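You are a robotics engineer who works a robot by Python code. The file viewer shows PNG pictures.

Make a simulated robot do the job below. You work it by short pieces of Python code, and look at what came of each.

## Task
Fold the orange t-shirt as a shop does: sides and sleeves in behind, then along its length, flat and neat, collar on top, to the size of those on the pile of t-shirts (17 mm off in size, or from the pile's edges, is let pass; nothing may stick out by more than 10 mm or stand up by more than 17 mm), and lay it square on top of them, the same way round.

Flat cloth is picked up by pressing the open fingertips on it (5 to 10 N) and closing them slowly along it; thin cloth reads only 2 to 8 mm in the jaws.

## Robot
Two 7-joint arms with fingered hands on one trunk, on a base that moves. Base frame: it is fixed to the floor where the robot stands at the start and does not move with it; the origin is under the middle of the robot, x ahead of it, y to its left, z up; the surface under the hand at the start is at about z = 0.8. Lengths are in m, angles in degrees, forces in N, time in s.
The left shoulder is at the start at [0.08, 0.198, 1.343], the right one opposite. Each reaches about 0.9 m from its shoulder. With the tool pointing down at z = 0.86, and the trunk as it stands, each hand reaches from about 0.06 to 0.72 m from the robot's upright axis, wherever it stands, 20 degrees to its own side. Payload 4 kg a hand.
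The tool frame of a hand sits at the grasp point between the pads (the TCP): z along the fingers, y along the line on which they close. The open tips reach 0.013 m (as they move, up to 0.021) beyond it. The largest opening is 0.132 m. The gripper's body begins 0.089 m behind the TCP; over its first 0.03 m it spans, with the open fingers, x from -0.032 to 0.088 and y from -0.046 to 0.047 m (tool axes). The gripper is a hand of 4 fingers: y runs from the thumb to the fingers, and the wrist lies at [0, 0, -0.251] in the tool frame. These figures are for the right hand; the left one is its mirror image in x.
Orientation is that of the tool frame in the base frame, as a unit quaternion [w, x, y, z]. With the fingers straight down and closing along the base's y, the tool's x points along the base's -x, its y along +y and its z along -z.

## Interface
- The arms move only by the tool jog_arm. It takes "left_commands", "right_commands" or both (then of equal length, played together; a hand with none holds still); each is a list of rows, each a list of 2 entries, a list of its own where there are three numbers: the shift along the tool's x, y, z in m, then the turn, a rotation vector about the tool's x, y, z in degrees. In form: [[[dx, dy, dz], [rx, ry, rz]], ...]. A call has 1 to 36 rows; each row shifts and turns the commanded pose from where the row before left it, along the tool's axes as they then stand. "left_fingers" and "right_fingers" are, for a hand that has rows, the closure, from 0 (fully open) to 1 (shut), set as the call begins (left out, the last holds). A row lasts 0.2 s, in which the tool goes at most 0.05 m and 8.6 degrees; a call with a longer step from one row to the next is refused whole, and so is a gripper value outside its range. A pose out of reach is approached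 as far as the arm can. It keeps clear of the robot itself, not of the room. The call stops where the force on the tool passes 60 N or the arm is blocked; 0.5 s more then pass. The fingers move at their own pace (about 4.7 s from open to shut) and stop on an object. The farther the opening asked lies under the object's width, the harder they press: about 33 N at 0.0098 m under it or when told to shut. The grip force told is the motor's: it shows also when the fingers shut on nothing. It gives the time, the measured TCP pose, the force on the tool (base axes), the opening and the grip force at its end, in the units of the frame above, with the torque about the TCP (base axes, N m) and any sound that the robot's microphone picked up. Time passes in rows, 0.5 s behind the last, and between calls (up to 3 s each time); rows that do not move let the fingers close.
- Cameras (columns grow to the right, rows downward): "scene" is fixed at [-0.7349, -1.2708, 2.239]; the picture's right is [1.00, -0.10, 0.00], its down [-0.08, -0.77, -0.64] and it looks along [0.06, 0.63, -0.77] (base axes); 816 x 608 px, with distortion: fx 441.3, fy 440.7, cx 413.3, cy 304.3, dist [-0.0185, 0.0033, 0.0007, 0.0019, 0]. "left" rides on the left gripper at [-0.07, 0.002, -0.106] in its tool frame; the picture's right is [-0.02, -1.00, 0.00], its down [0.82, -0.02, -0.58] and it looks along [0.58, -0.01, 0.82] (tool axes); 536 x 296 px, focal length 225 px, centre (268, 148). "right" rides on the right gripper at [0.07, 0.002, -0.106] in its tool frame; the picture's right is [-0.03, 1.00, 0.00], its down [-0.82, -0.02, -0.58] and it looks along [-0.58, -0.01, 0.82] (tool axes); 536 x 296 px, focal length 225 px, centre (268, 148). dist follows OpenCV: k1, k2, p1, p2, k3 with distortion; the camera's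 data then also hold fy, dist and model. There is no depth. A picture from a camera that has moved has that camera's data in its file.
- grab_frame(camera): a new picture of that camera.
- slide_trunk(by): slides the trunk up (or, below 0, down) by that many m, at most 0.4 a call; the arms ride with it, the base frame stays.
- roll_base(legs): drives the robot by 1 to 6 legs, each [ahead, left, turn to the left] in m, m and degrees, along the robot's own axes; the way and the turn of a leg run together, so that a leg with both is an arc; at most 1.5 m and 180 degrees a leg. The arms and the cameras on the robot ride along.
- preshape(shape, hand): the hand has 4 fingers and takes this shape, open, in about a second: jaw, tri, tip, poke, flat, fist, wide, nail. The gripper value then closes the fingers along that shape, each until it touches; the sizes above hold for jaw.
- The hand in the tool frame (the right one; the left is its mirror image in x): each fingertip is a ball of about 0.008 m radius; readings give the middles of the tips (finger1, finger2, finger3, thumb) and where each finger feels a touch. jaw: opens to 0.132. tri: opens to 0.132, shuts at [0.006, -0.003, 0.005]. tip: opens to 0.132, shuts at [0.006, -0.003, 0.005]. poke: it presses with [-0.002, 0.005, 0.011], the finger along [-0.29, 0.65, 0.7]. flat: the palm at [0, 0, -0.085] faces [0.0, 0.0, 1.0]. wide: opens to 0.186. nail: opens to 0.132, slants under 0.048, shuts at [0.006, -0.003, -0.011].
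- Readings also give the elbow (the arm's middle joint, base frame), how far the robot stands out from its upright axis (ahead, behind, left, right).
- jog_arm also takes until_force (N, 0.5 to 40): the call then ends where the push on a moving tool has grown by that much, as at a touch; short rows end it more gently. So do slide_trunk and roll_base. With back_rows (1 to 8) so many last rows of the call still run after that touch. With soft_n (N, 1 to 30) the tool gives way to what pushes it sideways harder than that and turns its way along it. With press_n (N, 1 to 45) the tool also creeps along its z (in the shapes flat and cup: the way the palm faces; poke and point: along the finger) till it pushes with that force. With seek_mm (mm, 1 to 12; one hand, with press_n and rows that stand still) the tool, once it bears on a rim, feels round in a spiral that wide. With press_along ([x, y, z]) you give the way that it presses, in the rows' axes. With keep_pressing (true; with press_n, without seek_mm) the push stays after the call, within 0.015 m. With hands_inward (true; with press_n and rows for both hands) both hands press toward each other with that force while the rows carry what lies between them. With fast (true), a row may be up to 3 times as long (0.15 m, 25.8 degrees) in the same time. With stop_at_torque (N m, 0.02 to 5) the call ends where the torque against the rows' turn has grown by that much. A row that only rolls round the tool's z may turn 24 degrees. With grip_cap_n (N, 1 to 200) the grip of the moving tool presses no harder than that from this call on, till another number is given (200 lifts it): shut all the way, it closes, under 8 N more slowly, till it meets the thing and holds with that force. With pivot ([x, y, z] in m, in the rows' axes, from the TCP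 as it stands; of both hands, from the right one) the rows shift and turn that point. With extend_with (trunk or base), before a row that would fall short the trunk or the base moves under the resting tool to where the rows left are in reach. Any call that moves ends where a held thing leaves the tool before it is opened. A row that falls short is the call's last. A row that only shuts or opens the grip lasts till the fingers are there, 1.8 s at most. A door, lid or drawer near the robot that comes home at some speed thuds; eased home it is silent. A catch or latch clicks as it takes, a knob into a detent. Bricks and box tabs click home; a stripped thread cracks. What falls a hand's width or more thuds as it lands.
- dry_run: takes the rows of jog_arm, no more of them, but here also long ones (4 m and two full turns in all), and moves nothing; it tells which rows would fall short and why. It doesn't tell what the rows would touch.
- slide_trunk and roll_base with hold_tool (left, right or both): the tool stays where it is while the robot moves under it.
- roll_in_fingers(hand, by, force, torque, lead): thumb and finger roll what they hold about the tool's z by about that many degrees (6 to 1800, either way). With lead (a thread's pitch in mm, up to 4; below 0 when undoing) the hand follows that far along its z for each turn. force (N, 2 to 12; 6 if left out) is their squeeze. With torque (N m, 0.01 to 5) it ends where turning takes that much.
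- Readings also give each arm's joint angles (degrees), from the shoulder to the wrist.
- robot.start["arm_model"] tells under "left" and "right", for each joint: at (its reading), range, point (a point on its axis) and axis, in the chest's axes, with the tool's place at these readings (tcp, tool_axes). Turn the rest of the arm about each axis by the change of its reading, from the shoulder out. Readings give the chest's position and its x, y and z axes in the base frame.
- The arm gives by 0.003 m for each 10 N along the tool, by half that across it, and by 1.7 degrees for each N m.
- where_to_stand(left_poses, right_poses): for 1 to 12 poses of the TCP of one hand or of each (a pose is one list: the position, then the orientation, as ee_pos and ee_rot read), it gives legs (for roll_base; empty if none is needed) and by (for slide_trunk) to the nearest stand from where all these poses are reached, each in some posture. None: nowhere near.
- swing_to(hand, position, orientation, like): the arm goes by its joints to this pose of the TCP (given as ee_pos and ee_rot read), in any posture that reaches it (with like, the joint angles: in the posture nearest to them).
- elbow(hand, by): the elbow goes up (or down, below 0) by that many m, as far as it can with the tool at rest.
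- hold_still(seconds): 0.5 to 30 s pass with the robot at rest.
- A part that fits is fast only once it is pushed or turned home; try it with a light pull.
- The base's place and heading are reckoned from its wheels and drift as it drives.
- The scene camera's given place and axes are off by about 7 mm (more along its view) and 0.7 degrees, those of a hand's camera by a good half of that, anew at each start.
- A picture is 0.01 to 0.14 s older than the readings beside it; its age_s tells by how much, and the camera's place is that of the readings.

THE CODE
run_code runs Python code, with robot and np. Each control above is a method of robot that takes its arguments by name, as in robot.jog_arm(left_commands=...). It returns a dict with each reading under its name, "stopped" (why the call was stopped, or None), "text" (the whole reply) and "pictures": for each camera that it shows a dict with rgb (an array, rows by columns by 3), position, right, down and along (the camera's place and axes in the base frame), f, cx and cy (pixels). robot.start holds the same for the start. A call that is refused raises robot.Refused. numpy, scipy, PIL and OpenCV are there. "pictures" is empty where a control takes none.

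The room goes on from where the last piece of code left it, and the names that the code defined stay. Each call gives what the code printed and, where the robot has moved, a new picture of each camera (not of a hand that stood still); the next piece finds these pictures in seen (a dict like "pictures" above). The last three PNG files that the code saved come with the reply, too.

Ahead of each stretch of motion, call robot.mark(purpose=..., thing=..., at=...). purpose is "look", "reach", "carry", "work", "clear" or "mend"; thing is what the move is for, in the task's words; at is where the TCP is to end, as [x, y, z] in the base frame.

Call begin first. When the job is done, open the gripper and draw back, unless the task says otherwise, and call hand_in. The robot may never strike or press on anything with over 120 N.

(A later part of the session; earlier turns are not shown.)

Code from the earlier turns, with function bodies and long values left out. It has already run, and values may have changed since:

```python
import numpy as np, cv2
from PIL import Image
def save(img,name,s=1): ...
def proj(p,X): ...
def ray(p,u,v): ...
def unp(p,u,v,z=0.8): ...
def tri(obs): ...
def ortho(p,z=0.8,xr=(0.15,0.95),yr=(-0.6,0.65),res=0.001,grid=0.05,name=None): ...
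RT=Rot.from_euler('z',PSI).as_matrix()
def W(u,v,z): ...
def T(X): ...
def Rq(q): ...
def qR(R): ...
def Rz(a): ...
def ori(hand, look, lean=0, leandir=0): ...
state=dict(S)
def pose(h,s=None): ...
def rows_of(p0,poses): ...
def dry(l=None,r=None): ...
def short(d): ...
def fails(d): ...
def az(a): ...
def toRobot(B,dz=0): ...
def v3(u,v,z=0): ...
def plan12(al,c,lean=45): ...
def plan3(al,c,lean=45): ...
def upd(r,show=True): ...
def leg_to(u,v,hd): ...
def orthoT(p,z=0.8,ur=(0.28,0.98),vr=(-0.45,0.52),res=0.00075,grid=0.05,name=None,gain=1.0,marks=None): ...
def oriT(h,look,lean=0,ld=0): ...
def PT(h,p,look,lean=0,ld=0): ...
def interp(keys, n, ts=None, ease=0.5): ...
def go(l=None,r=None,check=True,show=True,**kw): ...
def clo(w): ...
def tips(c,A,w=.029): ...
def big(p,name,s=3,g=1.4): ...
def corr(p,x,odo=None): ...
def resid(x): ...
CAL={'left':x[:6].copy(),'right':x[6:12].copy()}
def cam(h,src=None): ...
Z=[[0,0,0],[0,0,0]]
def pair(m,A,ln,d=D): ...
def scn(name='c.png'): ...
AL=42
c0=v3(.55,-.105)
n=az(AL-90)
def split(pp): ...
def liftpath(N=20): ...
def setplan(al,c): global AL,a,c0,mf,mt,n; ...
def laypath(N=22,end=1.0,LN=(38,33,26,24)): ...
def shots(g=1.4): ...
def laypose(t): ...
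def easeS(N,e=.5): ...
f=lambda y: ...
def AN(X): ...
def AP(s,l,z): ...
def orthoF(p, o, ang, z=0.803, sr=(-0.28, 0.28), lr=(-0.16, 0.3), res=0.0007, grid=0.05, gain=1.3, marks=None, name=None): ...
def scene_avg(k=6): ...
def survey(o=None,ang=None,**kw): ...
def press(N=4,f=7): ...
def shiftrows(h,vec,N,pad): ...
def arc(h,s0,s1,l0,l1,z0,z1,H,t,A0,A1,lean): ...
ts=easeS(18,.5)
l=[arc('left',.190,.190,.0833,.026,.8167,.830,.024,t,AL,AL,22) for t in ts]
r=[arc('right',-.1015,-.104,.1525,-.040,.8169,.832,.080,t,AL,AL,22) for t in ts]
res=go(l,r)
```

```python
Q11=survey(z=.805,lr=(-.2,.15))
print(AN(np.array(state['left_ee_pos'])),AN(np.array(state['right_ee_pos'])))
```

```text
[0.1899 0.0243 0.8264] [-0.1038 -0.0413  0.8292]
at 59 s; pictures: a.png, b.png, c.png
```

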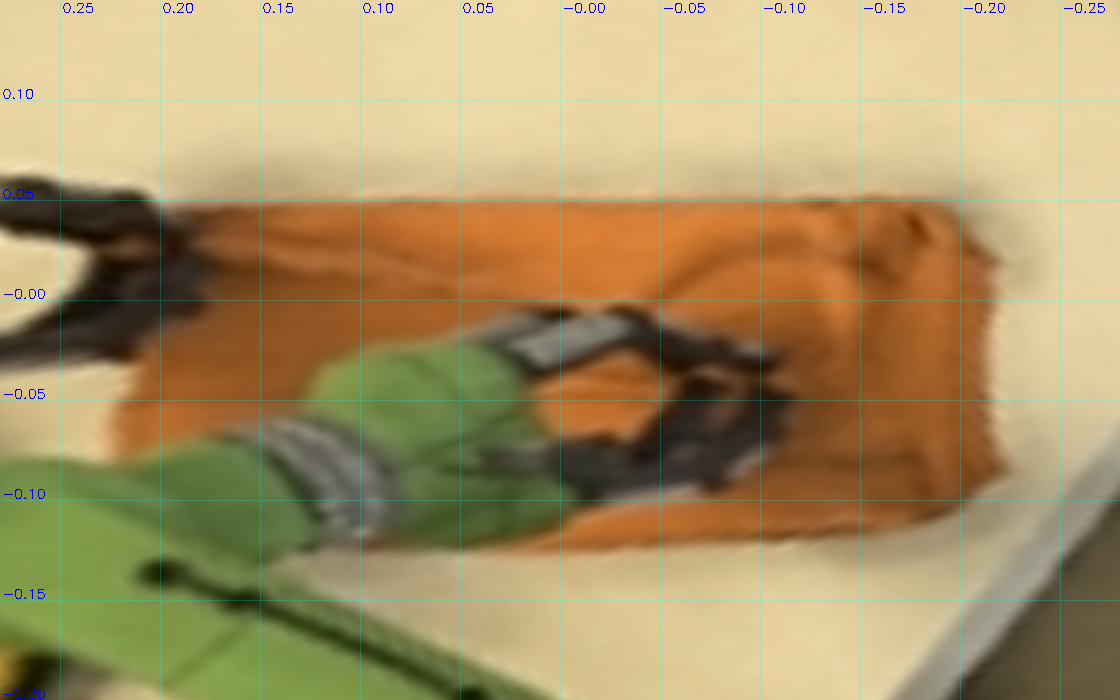

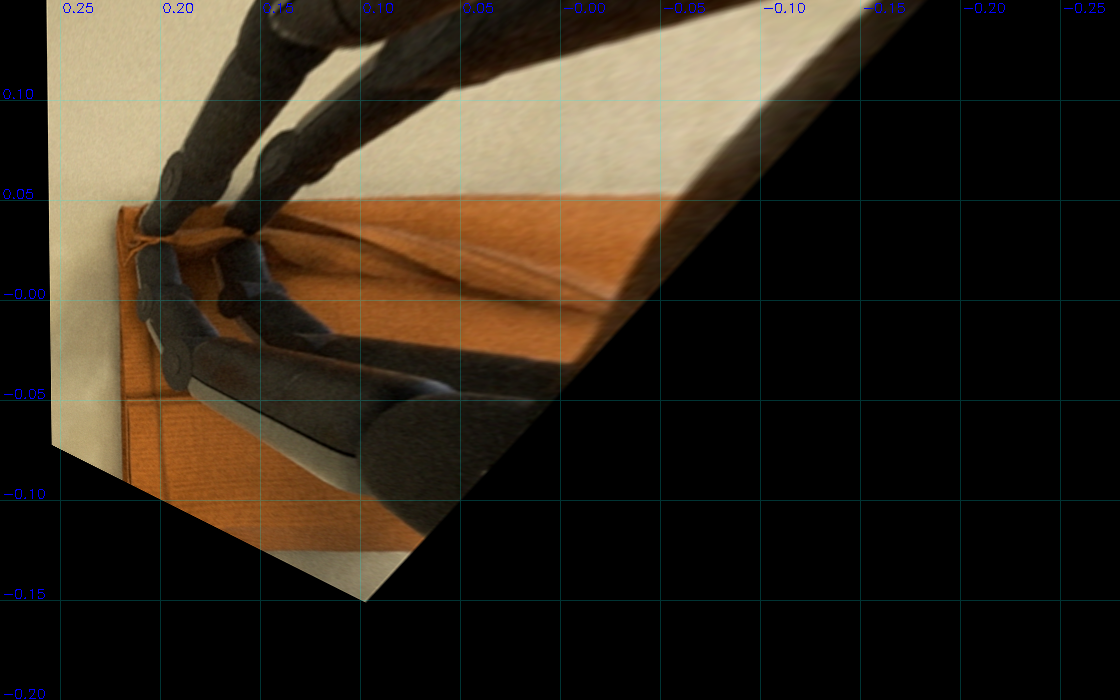

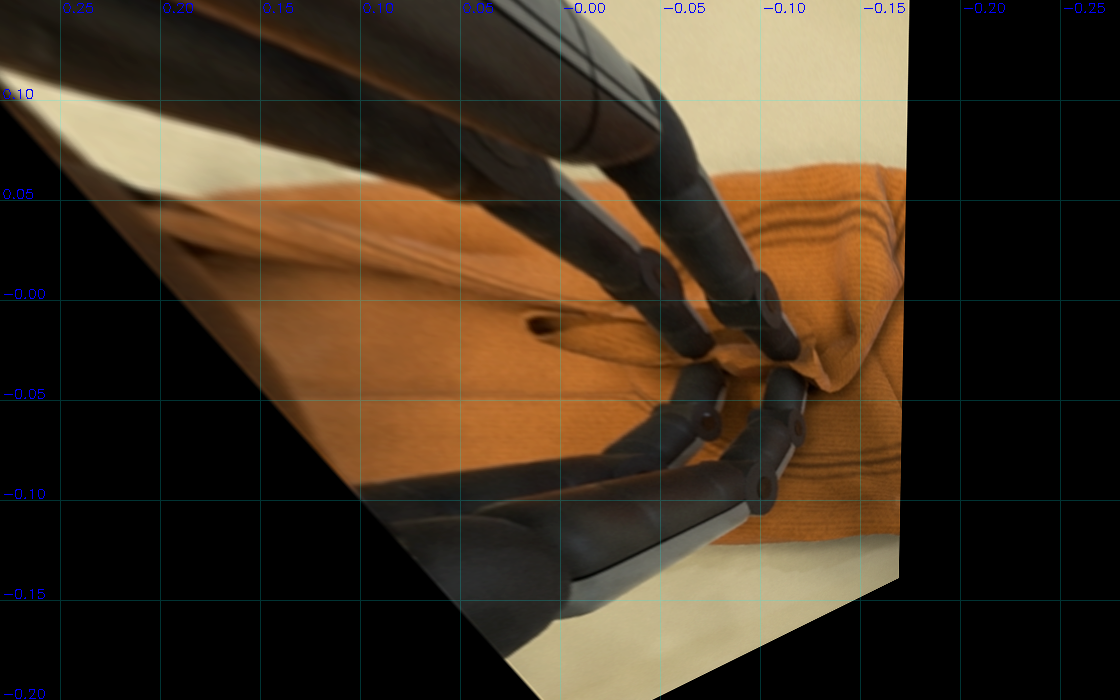

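```python
l=interp([pose('left'),PT('left',AP(.190,.022,.836),AL+180,22,AL+90)],7)
r=interp([pose('right'),PT('right',AP(-.104,-.043,.838),AL,22,AL+90)],7)
robot.mark(purpose='clear',thing='orange t-shirt',at=r[-1][0].tolist())
res=go(l,r,left_fingers=clo(.046),right_fingers=clo(.046))
P12=shots(1.2)
```

```text
t 61.3 stopped: None base [0.1992, 0.1512, -22.2] trunk [-0.706, 0.134]
  left uvz [ 0.7148 -0.0028  0.8353] F [-0.2, 0.9, 1.0] w 0.0455 grip 0.1 J [-2.5, -16.0, 27.6, 102.4, 148.7, 113.6, -52.0]
  right uvz [ 0.4475 -0.142   0.8378] F [-0.3, 0.0, -0.3] w 0.0468 grip 0.0 J [-37.6, -42.7, 35.8, 116.7, 121.3, 119.3, 11.8]
at 61 s; pictures: scene, right, left, a.png, b.png, c.png
```

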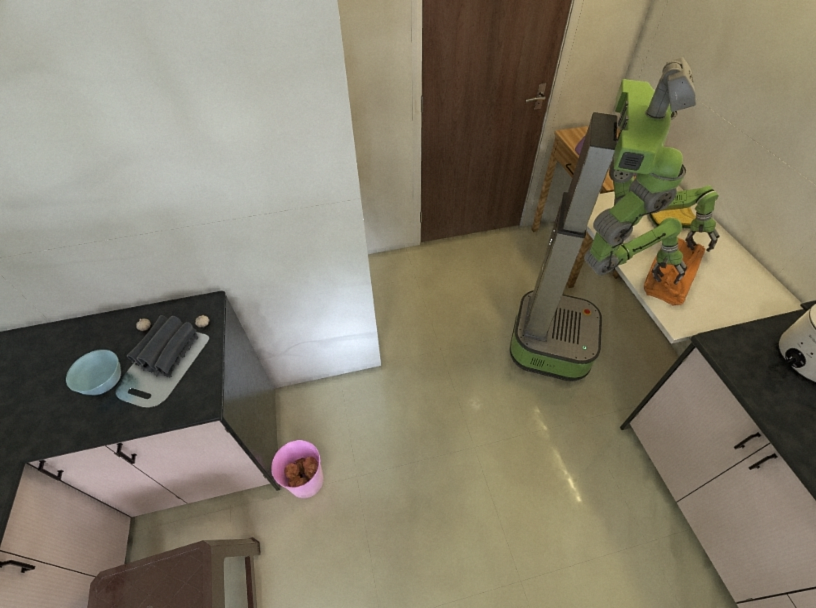

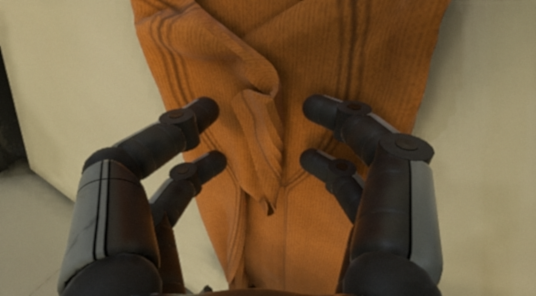

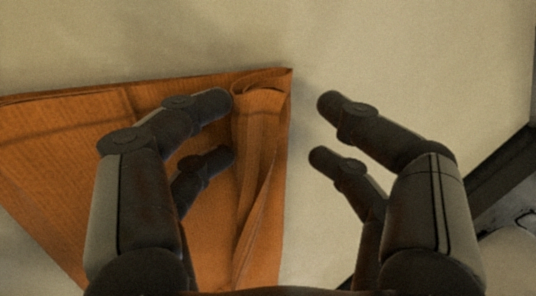

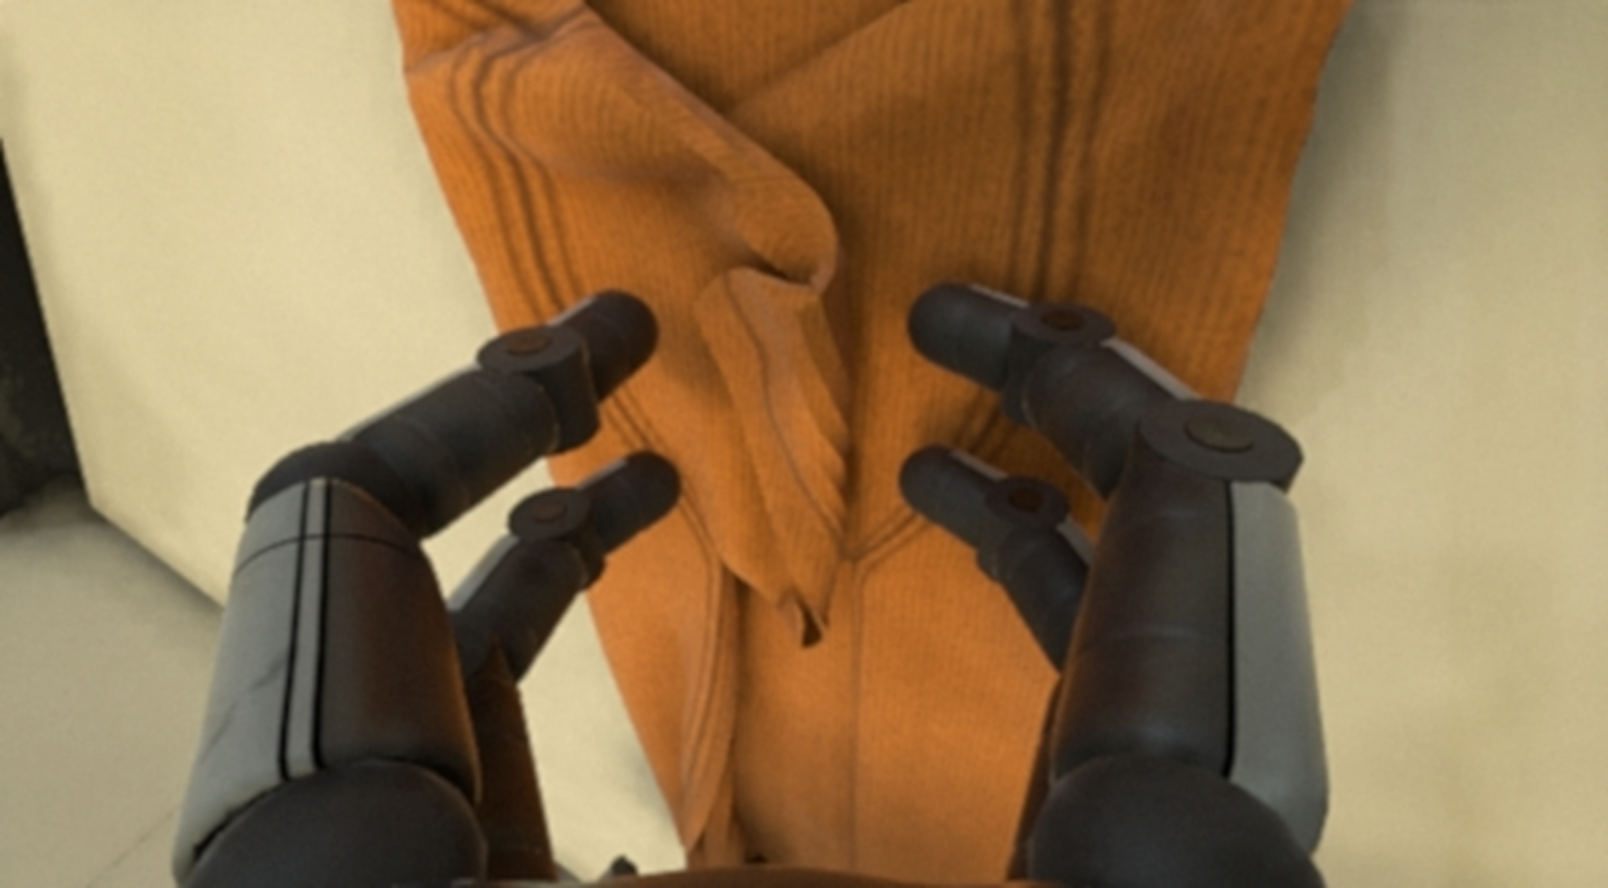

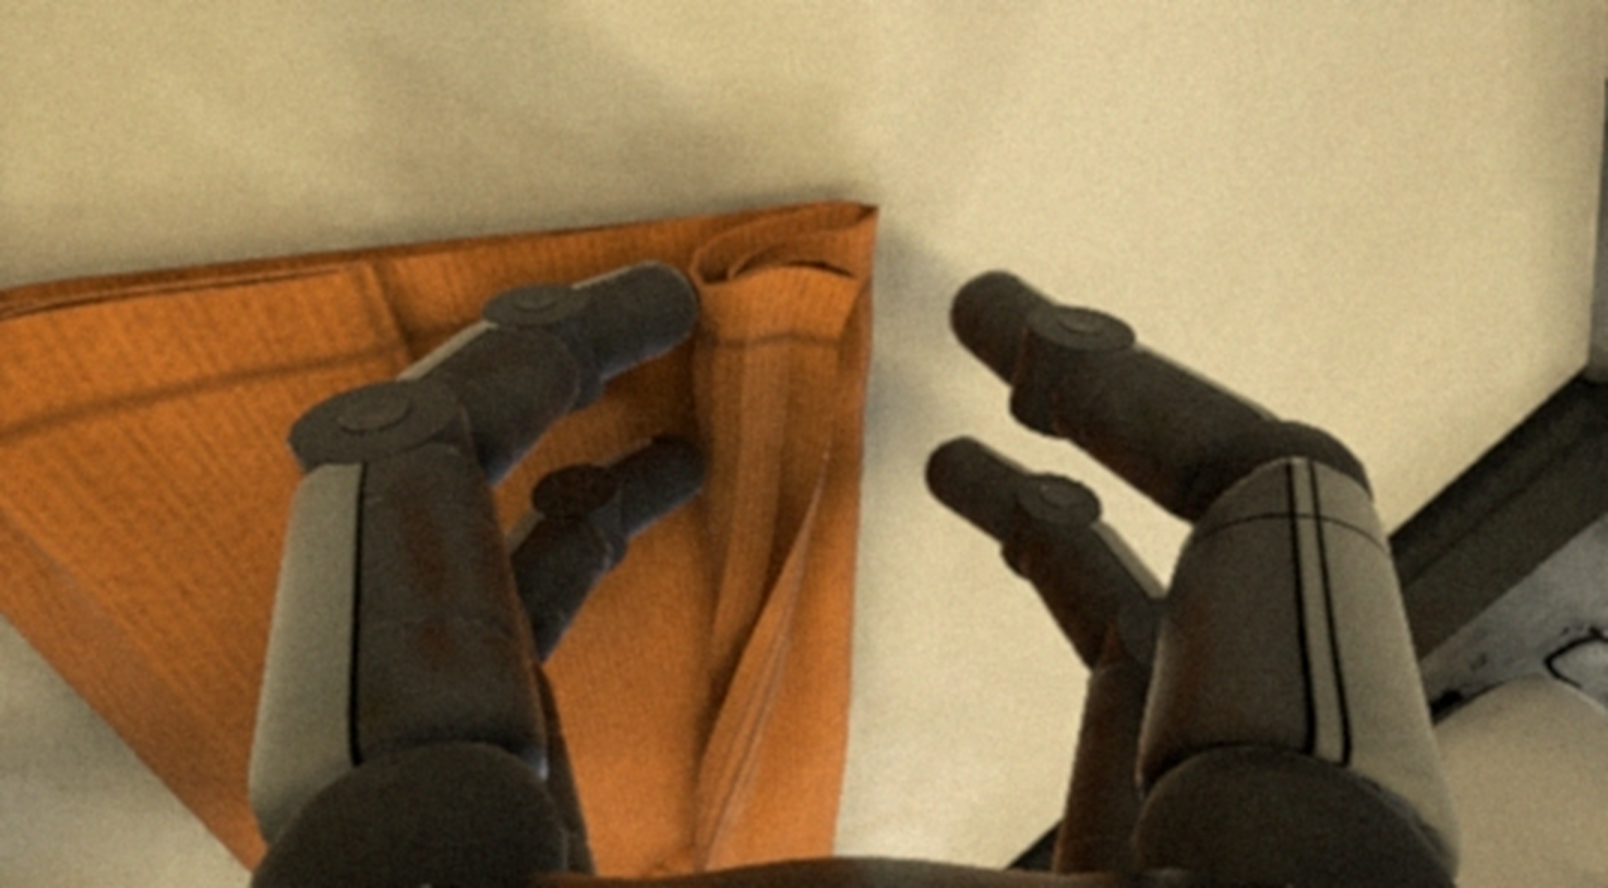

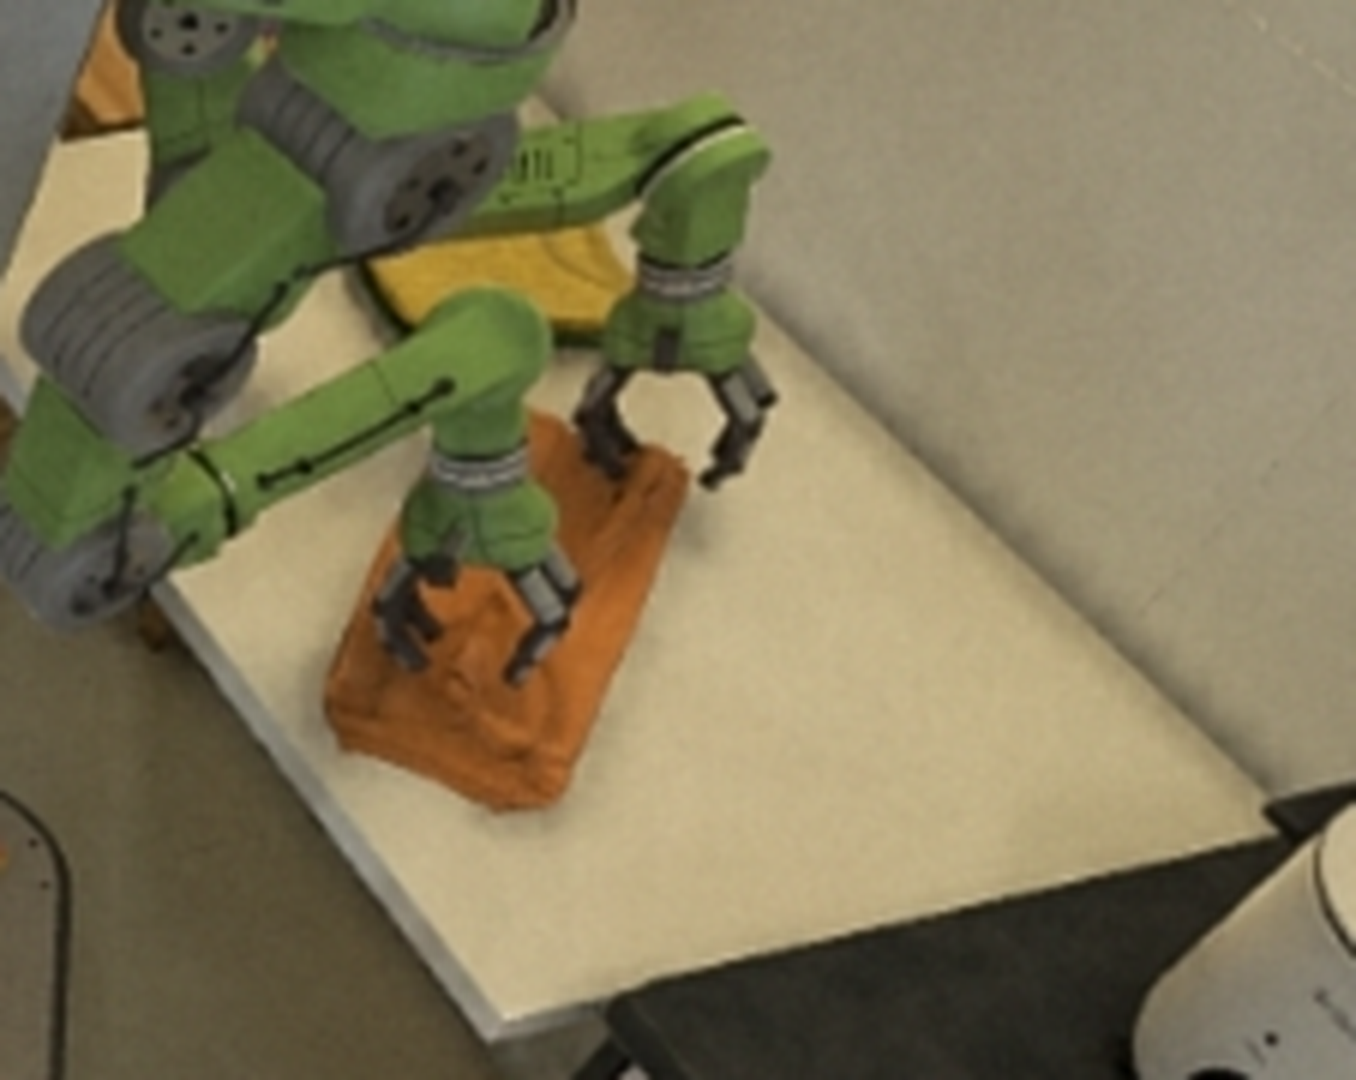

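```python
Q12={h:cam(h,P12) for h in('left','right','scene')}
l=interp([pose('left'),PT('left',AP(.188,.032,.846),AL+180,-8,AL+90)],6)
r=interp([pose('right'),PT('right',AP(-.098,-.036,.852),AL,-8,AL+90)],6)
robot.mark(purpose='mend',thing='orange t-shirt',at=r[-1][0].tolist())
res=go(l,r)
P13=shots(1.2);Q13={h:cam(h,P13) for h in P13}
```

```text
t 63.3 stopped: None base [0.1992, 0.1512, -22.2] trunk [-0.706, 0.134]
  left uvz [ 0.7191 -0.0111  0.8462] F [-0.2, -0.2, 0.7] w 0.0455 grip 0.0 J [-7.7, 1.6, 42.5, 64.1, 111.4, 156.1, -78.6]
  right uvz [ 0.4571 -0.144   0.852 ] F [0.6, -0.3, 0.8] w 0.0465 grip 0.0 J [-16.6, -39.1, 66.0, 82.5, 118.0, 155.7, -29.8]
at 63 s; pictures: scene, right, left, a.png, b.png, c.png
```

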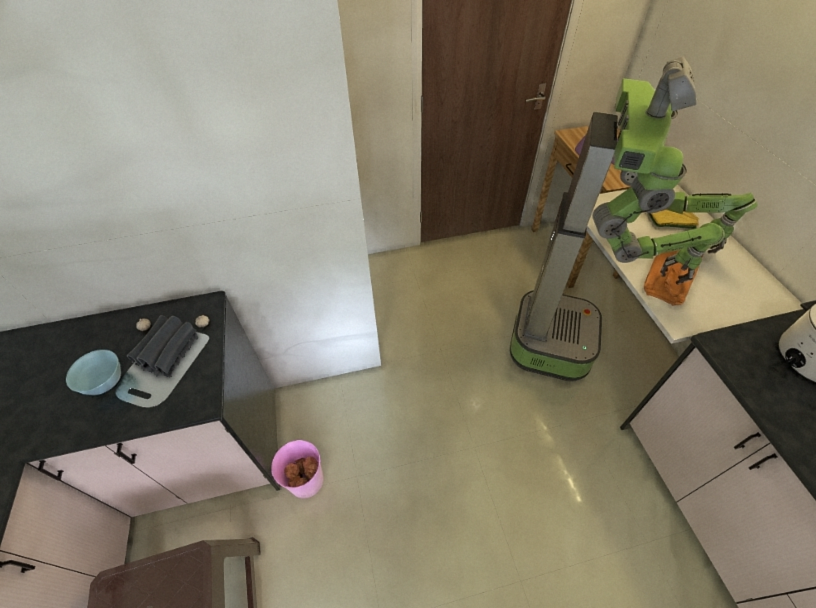

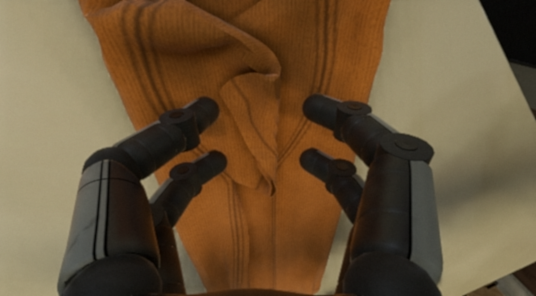

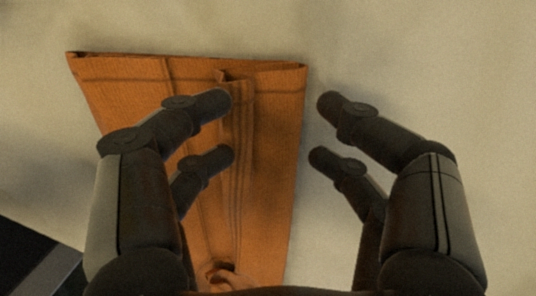

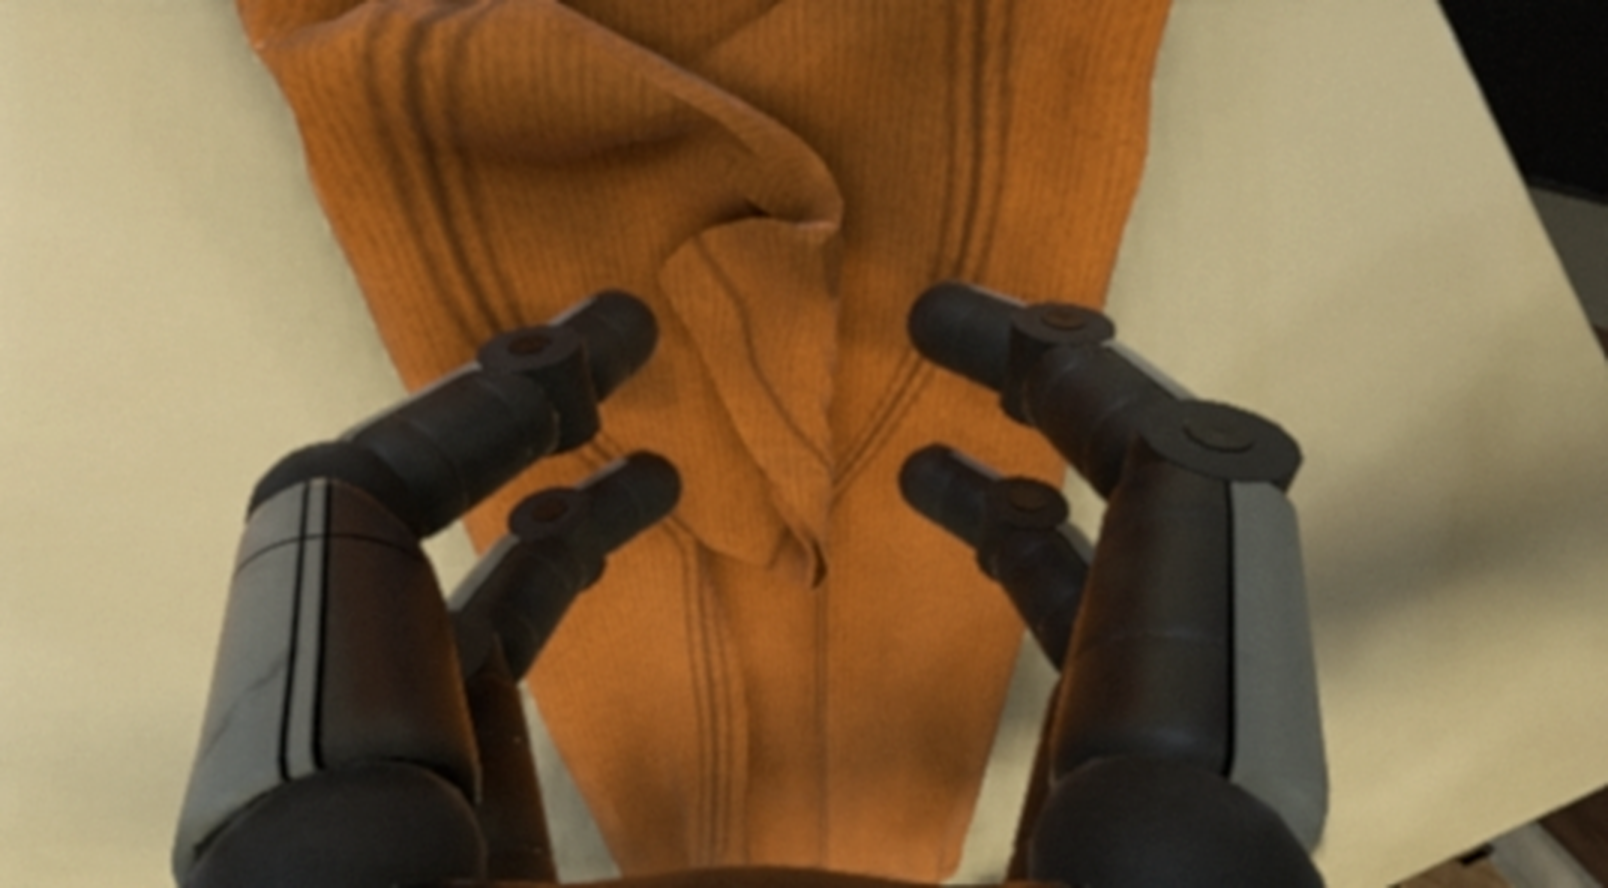

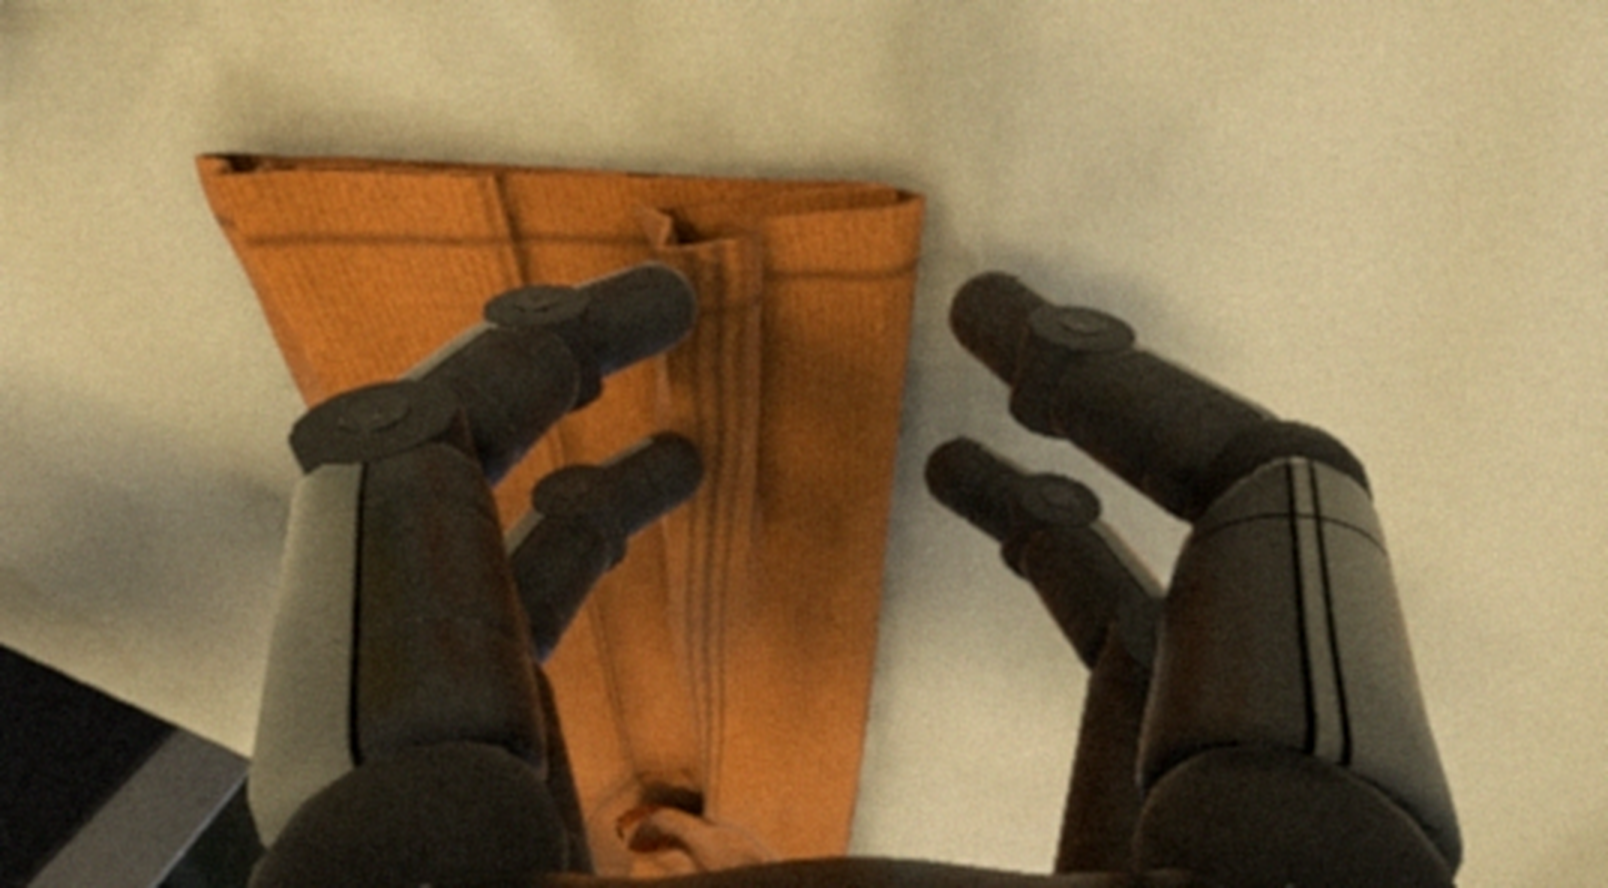

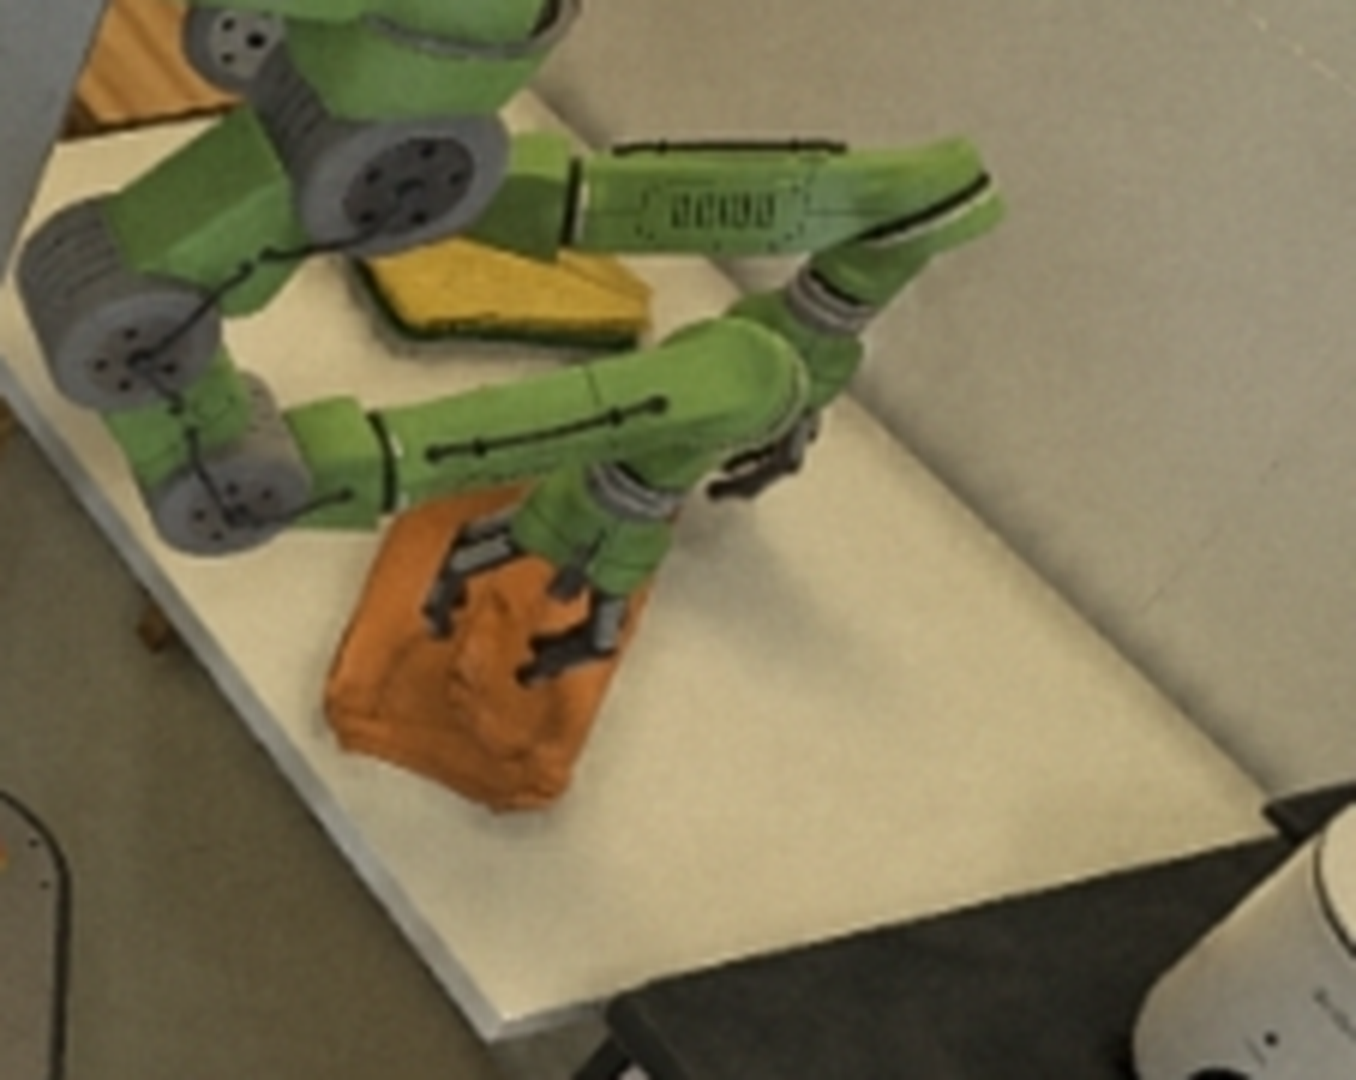

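```python
for nm,(p,q) in {'cuff tip':((698,305),(660,272)),'tip2':((736,268),(700,235)),'fold top':((818,290),(832,232)),'cuff bottom':((806,645),(815,587)),'shoulder':((586,8),(540,-5)),'pleat':((405,75),(258,48)),'pit1':((852,562),(822,510)),'pit2':((718,560),(690,535)),'x':((735,108),(708,55))}.items():
    X,e=tri([(Q12['right'],p[0]/3,p[1]/3),(Q13['right'],q[0]/3,q[1]/3)]);print(nm,AN(X),e)
for nm,(p,q) in {'fold2 corner':((878,207),(924,197)),'flap1 corner':((372,264),(494,177))}.items():
    X,e=tri([(Q12['left'],p[0]/3,p[1]/3),(Q13['left'],q[0]/3,q[1]/3)]);print(nm,AN(X),e)
for nm,p in {'edge':(738,240),'edge2':(765,235),'apex':(665,248),'low':(645,205)}.items():
    print(nm,[AN(unp(Q13['left'],p[0]/3,p[1]/3,z)) for z in(.805,.815,.825)])
from scipy.ndimage import uniform_filter,gaussian_filter
def sweep(p,q,o,ang,sr,lr,zs,res=.001,win=15):
    A=az(ang);N=az(ang-90);ls=np.arange(lr[1],lr[0],-res);ss=np.arange(sr[1],sr[0],-res)
    LL,SS=np.meshgrid(ls,ss,indexing='ij');out=[]
    def prep(c):
        g=np.log(c['rgb'].astype(np.float32).sum(2)+10);return gaussian_filter(g,.6)-gaussian_filter(g,5)
    gp,gq=prep(p),prep(q)
    for z in zs:
        X=(v3(o[0],o[1],z)+SS[...,None]*A+LL[...,None]*N)@RT.T;I=[]
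        for c,g in((p,gp),(q,gq)):
            uv=proj(c,X).astype(np.float32);I.append(cv2.remap(g,uv[...,0]-.5,uv[...,1]-.5,cv2.INTER_LINEAR))
        f=lambda x:gaussian_filter(x,win/3)
        m0,m1=f(I[0]),f(I[1]);out.append((f(I[0]*I[1])-m0*m1)/np.sqrt((f(I[0]**2)-m0**2+1e-6)*(f(I[1]**2)-m1**2+1e-6)))
    out=np.array(out);return np.array(zs)[out.argmax(0)],out.max(0),ss,ls
try:
    import matplotlib;matplotlib.use('Agg');import matplotlib.pyplot as plt;print('mpl ok')
except Exception as e: print(e)
H,Cf,ss,ls=sweep(Q12['right'],Q13['right'],c0,AL,(-.18,.05),(-.14,.07),np.arange(.798,.84,.001),win=12)
def hshow(H,Cf,z0,z1,thr=.6,s=4):
    im=cv2.applyColorMap(np.clip((H-z0)/(z1-z0)*255,0,255).astype(np.uint8),cv2.COLORMAP_JET)[...,::-1].copy();im[Cf<thr]=0
    return cv2.resize(im,None,fx=s,fy=s,interpolation=cv2.INTER_NEAREST)
i1=hshow(H,Cf,.8,.832,s=3);i2=orthoF(Q13['right'],c0,AL,z=.812,sr=(-.18,.05),lr=(-.14,.07),res=.001/3)
hh=min(len(i1),len(i2));Image.fromarray(np.hstack([i1[:hh],i2[:hh]])).save('a.png')
```

```text
cuff tip [-0.115  -0.0115  0.8147] [array([-0.2, -1. ]), array([0.3, 0.9])]
tip2 [-0.1228 -0.0208  0.8124] [array([0.1, 0.5]), array([-0.1, -0.5])]
fold top [-0.1277 -0.047   0.8305] [array([0.1, 1.3]), array([-0.3, -1.2])]
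cuff bottom [-0.0304 -0.0421  0.8323] [array([0. , 0.3]), array([-0.1, -0.3])]
shoulder [-0.1689  0.0017  0.8179] [array([0.9, 4.2]), array([-1.1, -4.6])]
pleat [-0.1604  0.0481  0.8212] [array([-0.3, -0.7]), array([0.5, 0.9])]
pit1 [-0.04   -0.0471  0.81  ] [array([0.1, 1.6]), array([-0.6, -1.4])]
pit2 [-0.0398 -0.0097  0.8187] [array([-0.2, -1.8]), array([0.8, 1.6])]
x [-0.1561 -0.0262  0.8173] [array([-0.3, -1.8]), array([0.4, 1.8])]
fold2 corner [0.2179 0.0471 0.8026] [array([-0. ,  0.1]), array([ 0. , -0.1])]
flap1 corner [ 0.2169 -0.0489  0.8063] [array([0.1, 0.5]), array([ 0. , -0.4])]
edge [array([0.2062, 0.0064, 0.805 ]), array([0.2096, 0.0087, 0.815 ]), array([0.2131, 0.0109, 0.825 ])]
edge2 [array([0.2078, 0.0127, 0.805 ]), array([0.2111, 0.0145, 0.815 ]), array([0.2145, 0.0163, 0.825 ])]
apex [array([ 0.203, -0.011,  0.805]), array([ 0.2066, -0.0076,  0.815 ]), array([ 0.2103, -0.0042,  0.825 ])]
low [array([ 0.2125, -0.0148,  0.805 ]), array([ 0.2156, -0.0111,  0.815 ]), array([ 0.2186, -0.0075,  0.825 ])]
No module named 'matplotlib'
at 63 s; pictures: a.png
```

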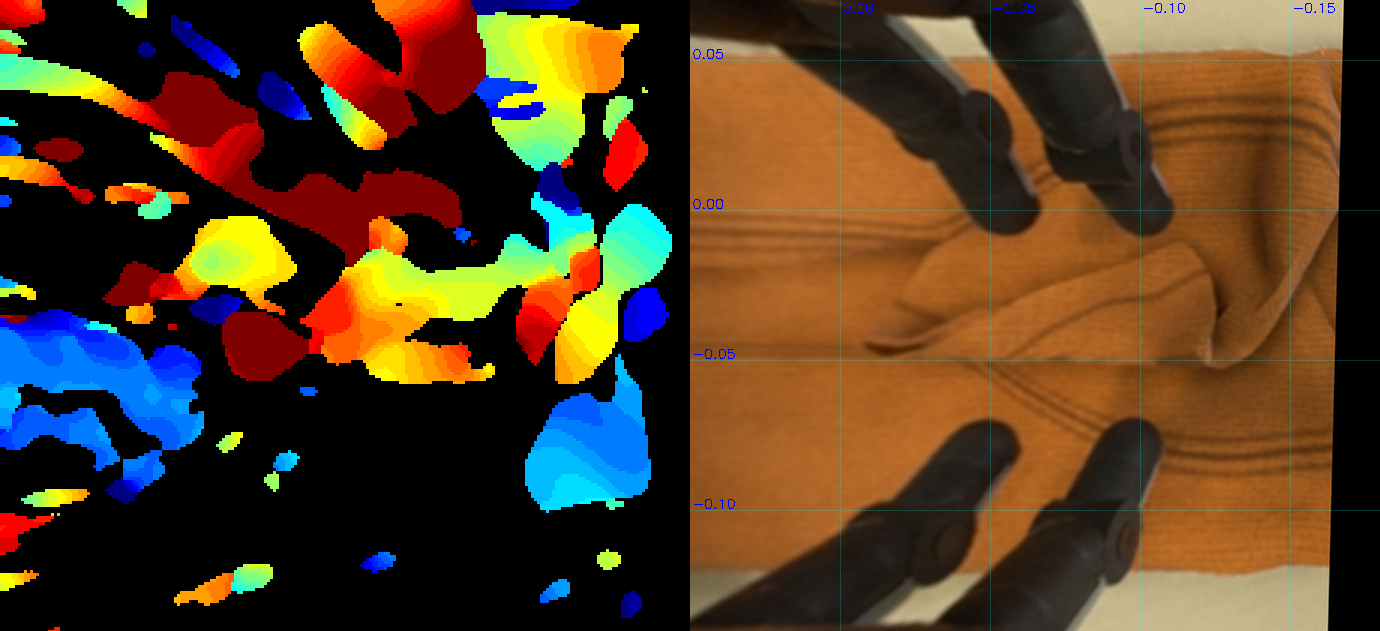

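```python
def fartip(h,s,l,zb,lean=-8):
    Q=oriT(h,AL+(180 if h=='left' else 0),lean,AL+90)
    tp=np.array(state[h+'_fingertips'])@Q.T; k=np.argsort(tp@(RT@n))[-2:]
    return (RT@AP(s,l,zb+.008)-tp[k].mean(0),Q)
tsb=[0,.2,.5,.85,1]
l=interp([pose('left'),fartip('left',.186,.035,.811),fartip('left',.186,.0,.8085),fartip('left',.186,-.04,.8085),fartip('left',.186,-.05,.83)],18,ts=tsb,ease=.3)
r=interp([pose('right'),fartip('right',-.098,-.008,.8135),fartip('right',-.098,-.055,.813),fartip('right',-.096,-.112,.8125),fartip('right',-.096,-.125,.835)],18,ts=tsb,ease=.3)
robot.mark(purpose='mend',thing='orange t-shirt',at=r[-1][0].tolist())
res=go(l,r)
P14=shots(1.2);Q14={h:cam(h,P14) for h in P14}
```

```text
t 67.6 stopped: None base [0.1992, 0.1512, -22.2] trunk [-0.709, 0.131]
  left uvz [0.6457 0.0724 0.8475] F [1.0, 0.0, 0.5] w 0.0455 grip 0.0 J [-4.5, -27.5, 59.0, 78.5, 105.7, 161.8, -87.2]
  right uvz [ 0.3818 -0.0512  0.8532] F [0.9, 0.2, 0.3] w 0.0465 grip 0.0 J [-35.0, -53.2, 58.8, 103.7, 124.6, 150.8, -6.4]
at 68 s; pictures: scene, right, left, a.png, b.png, c.png
```

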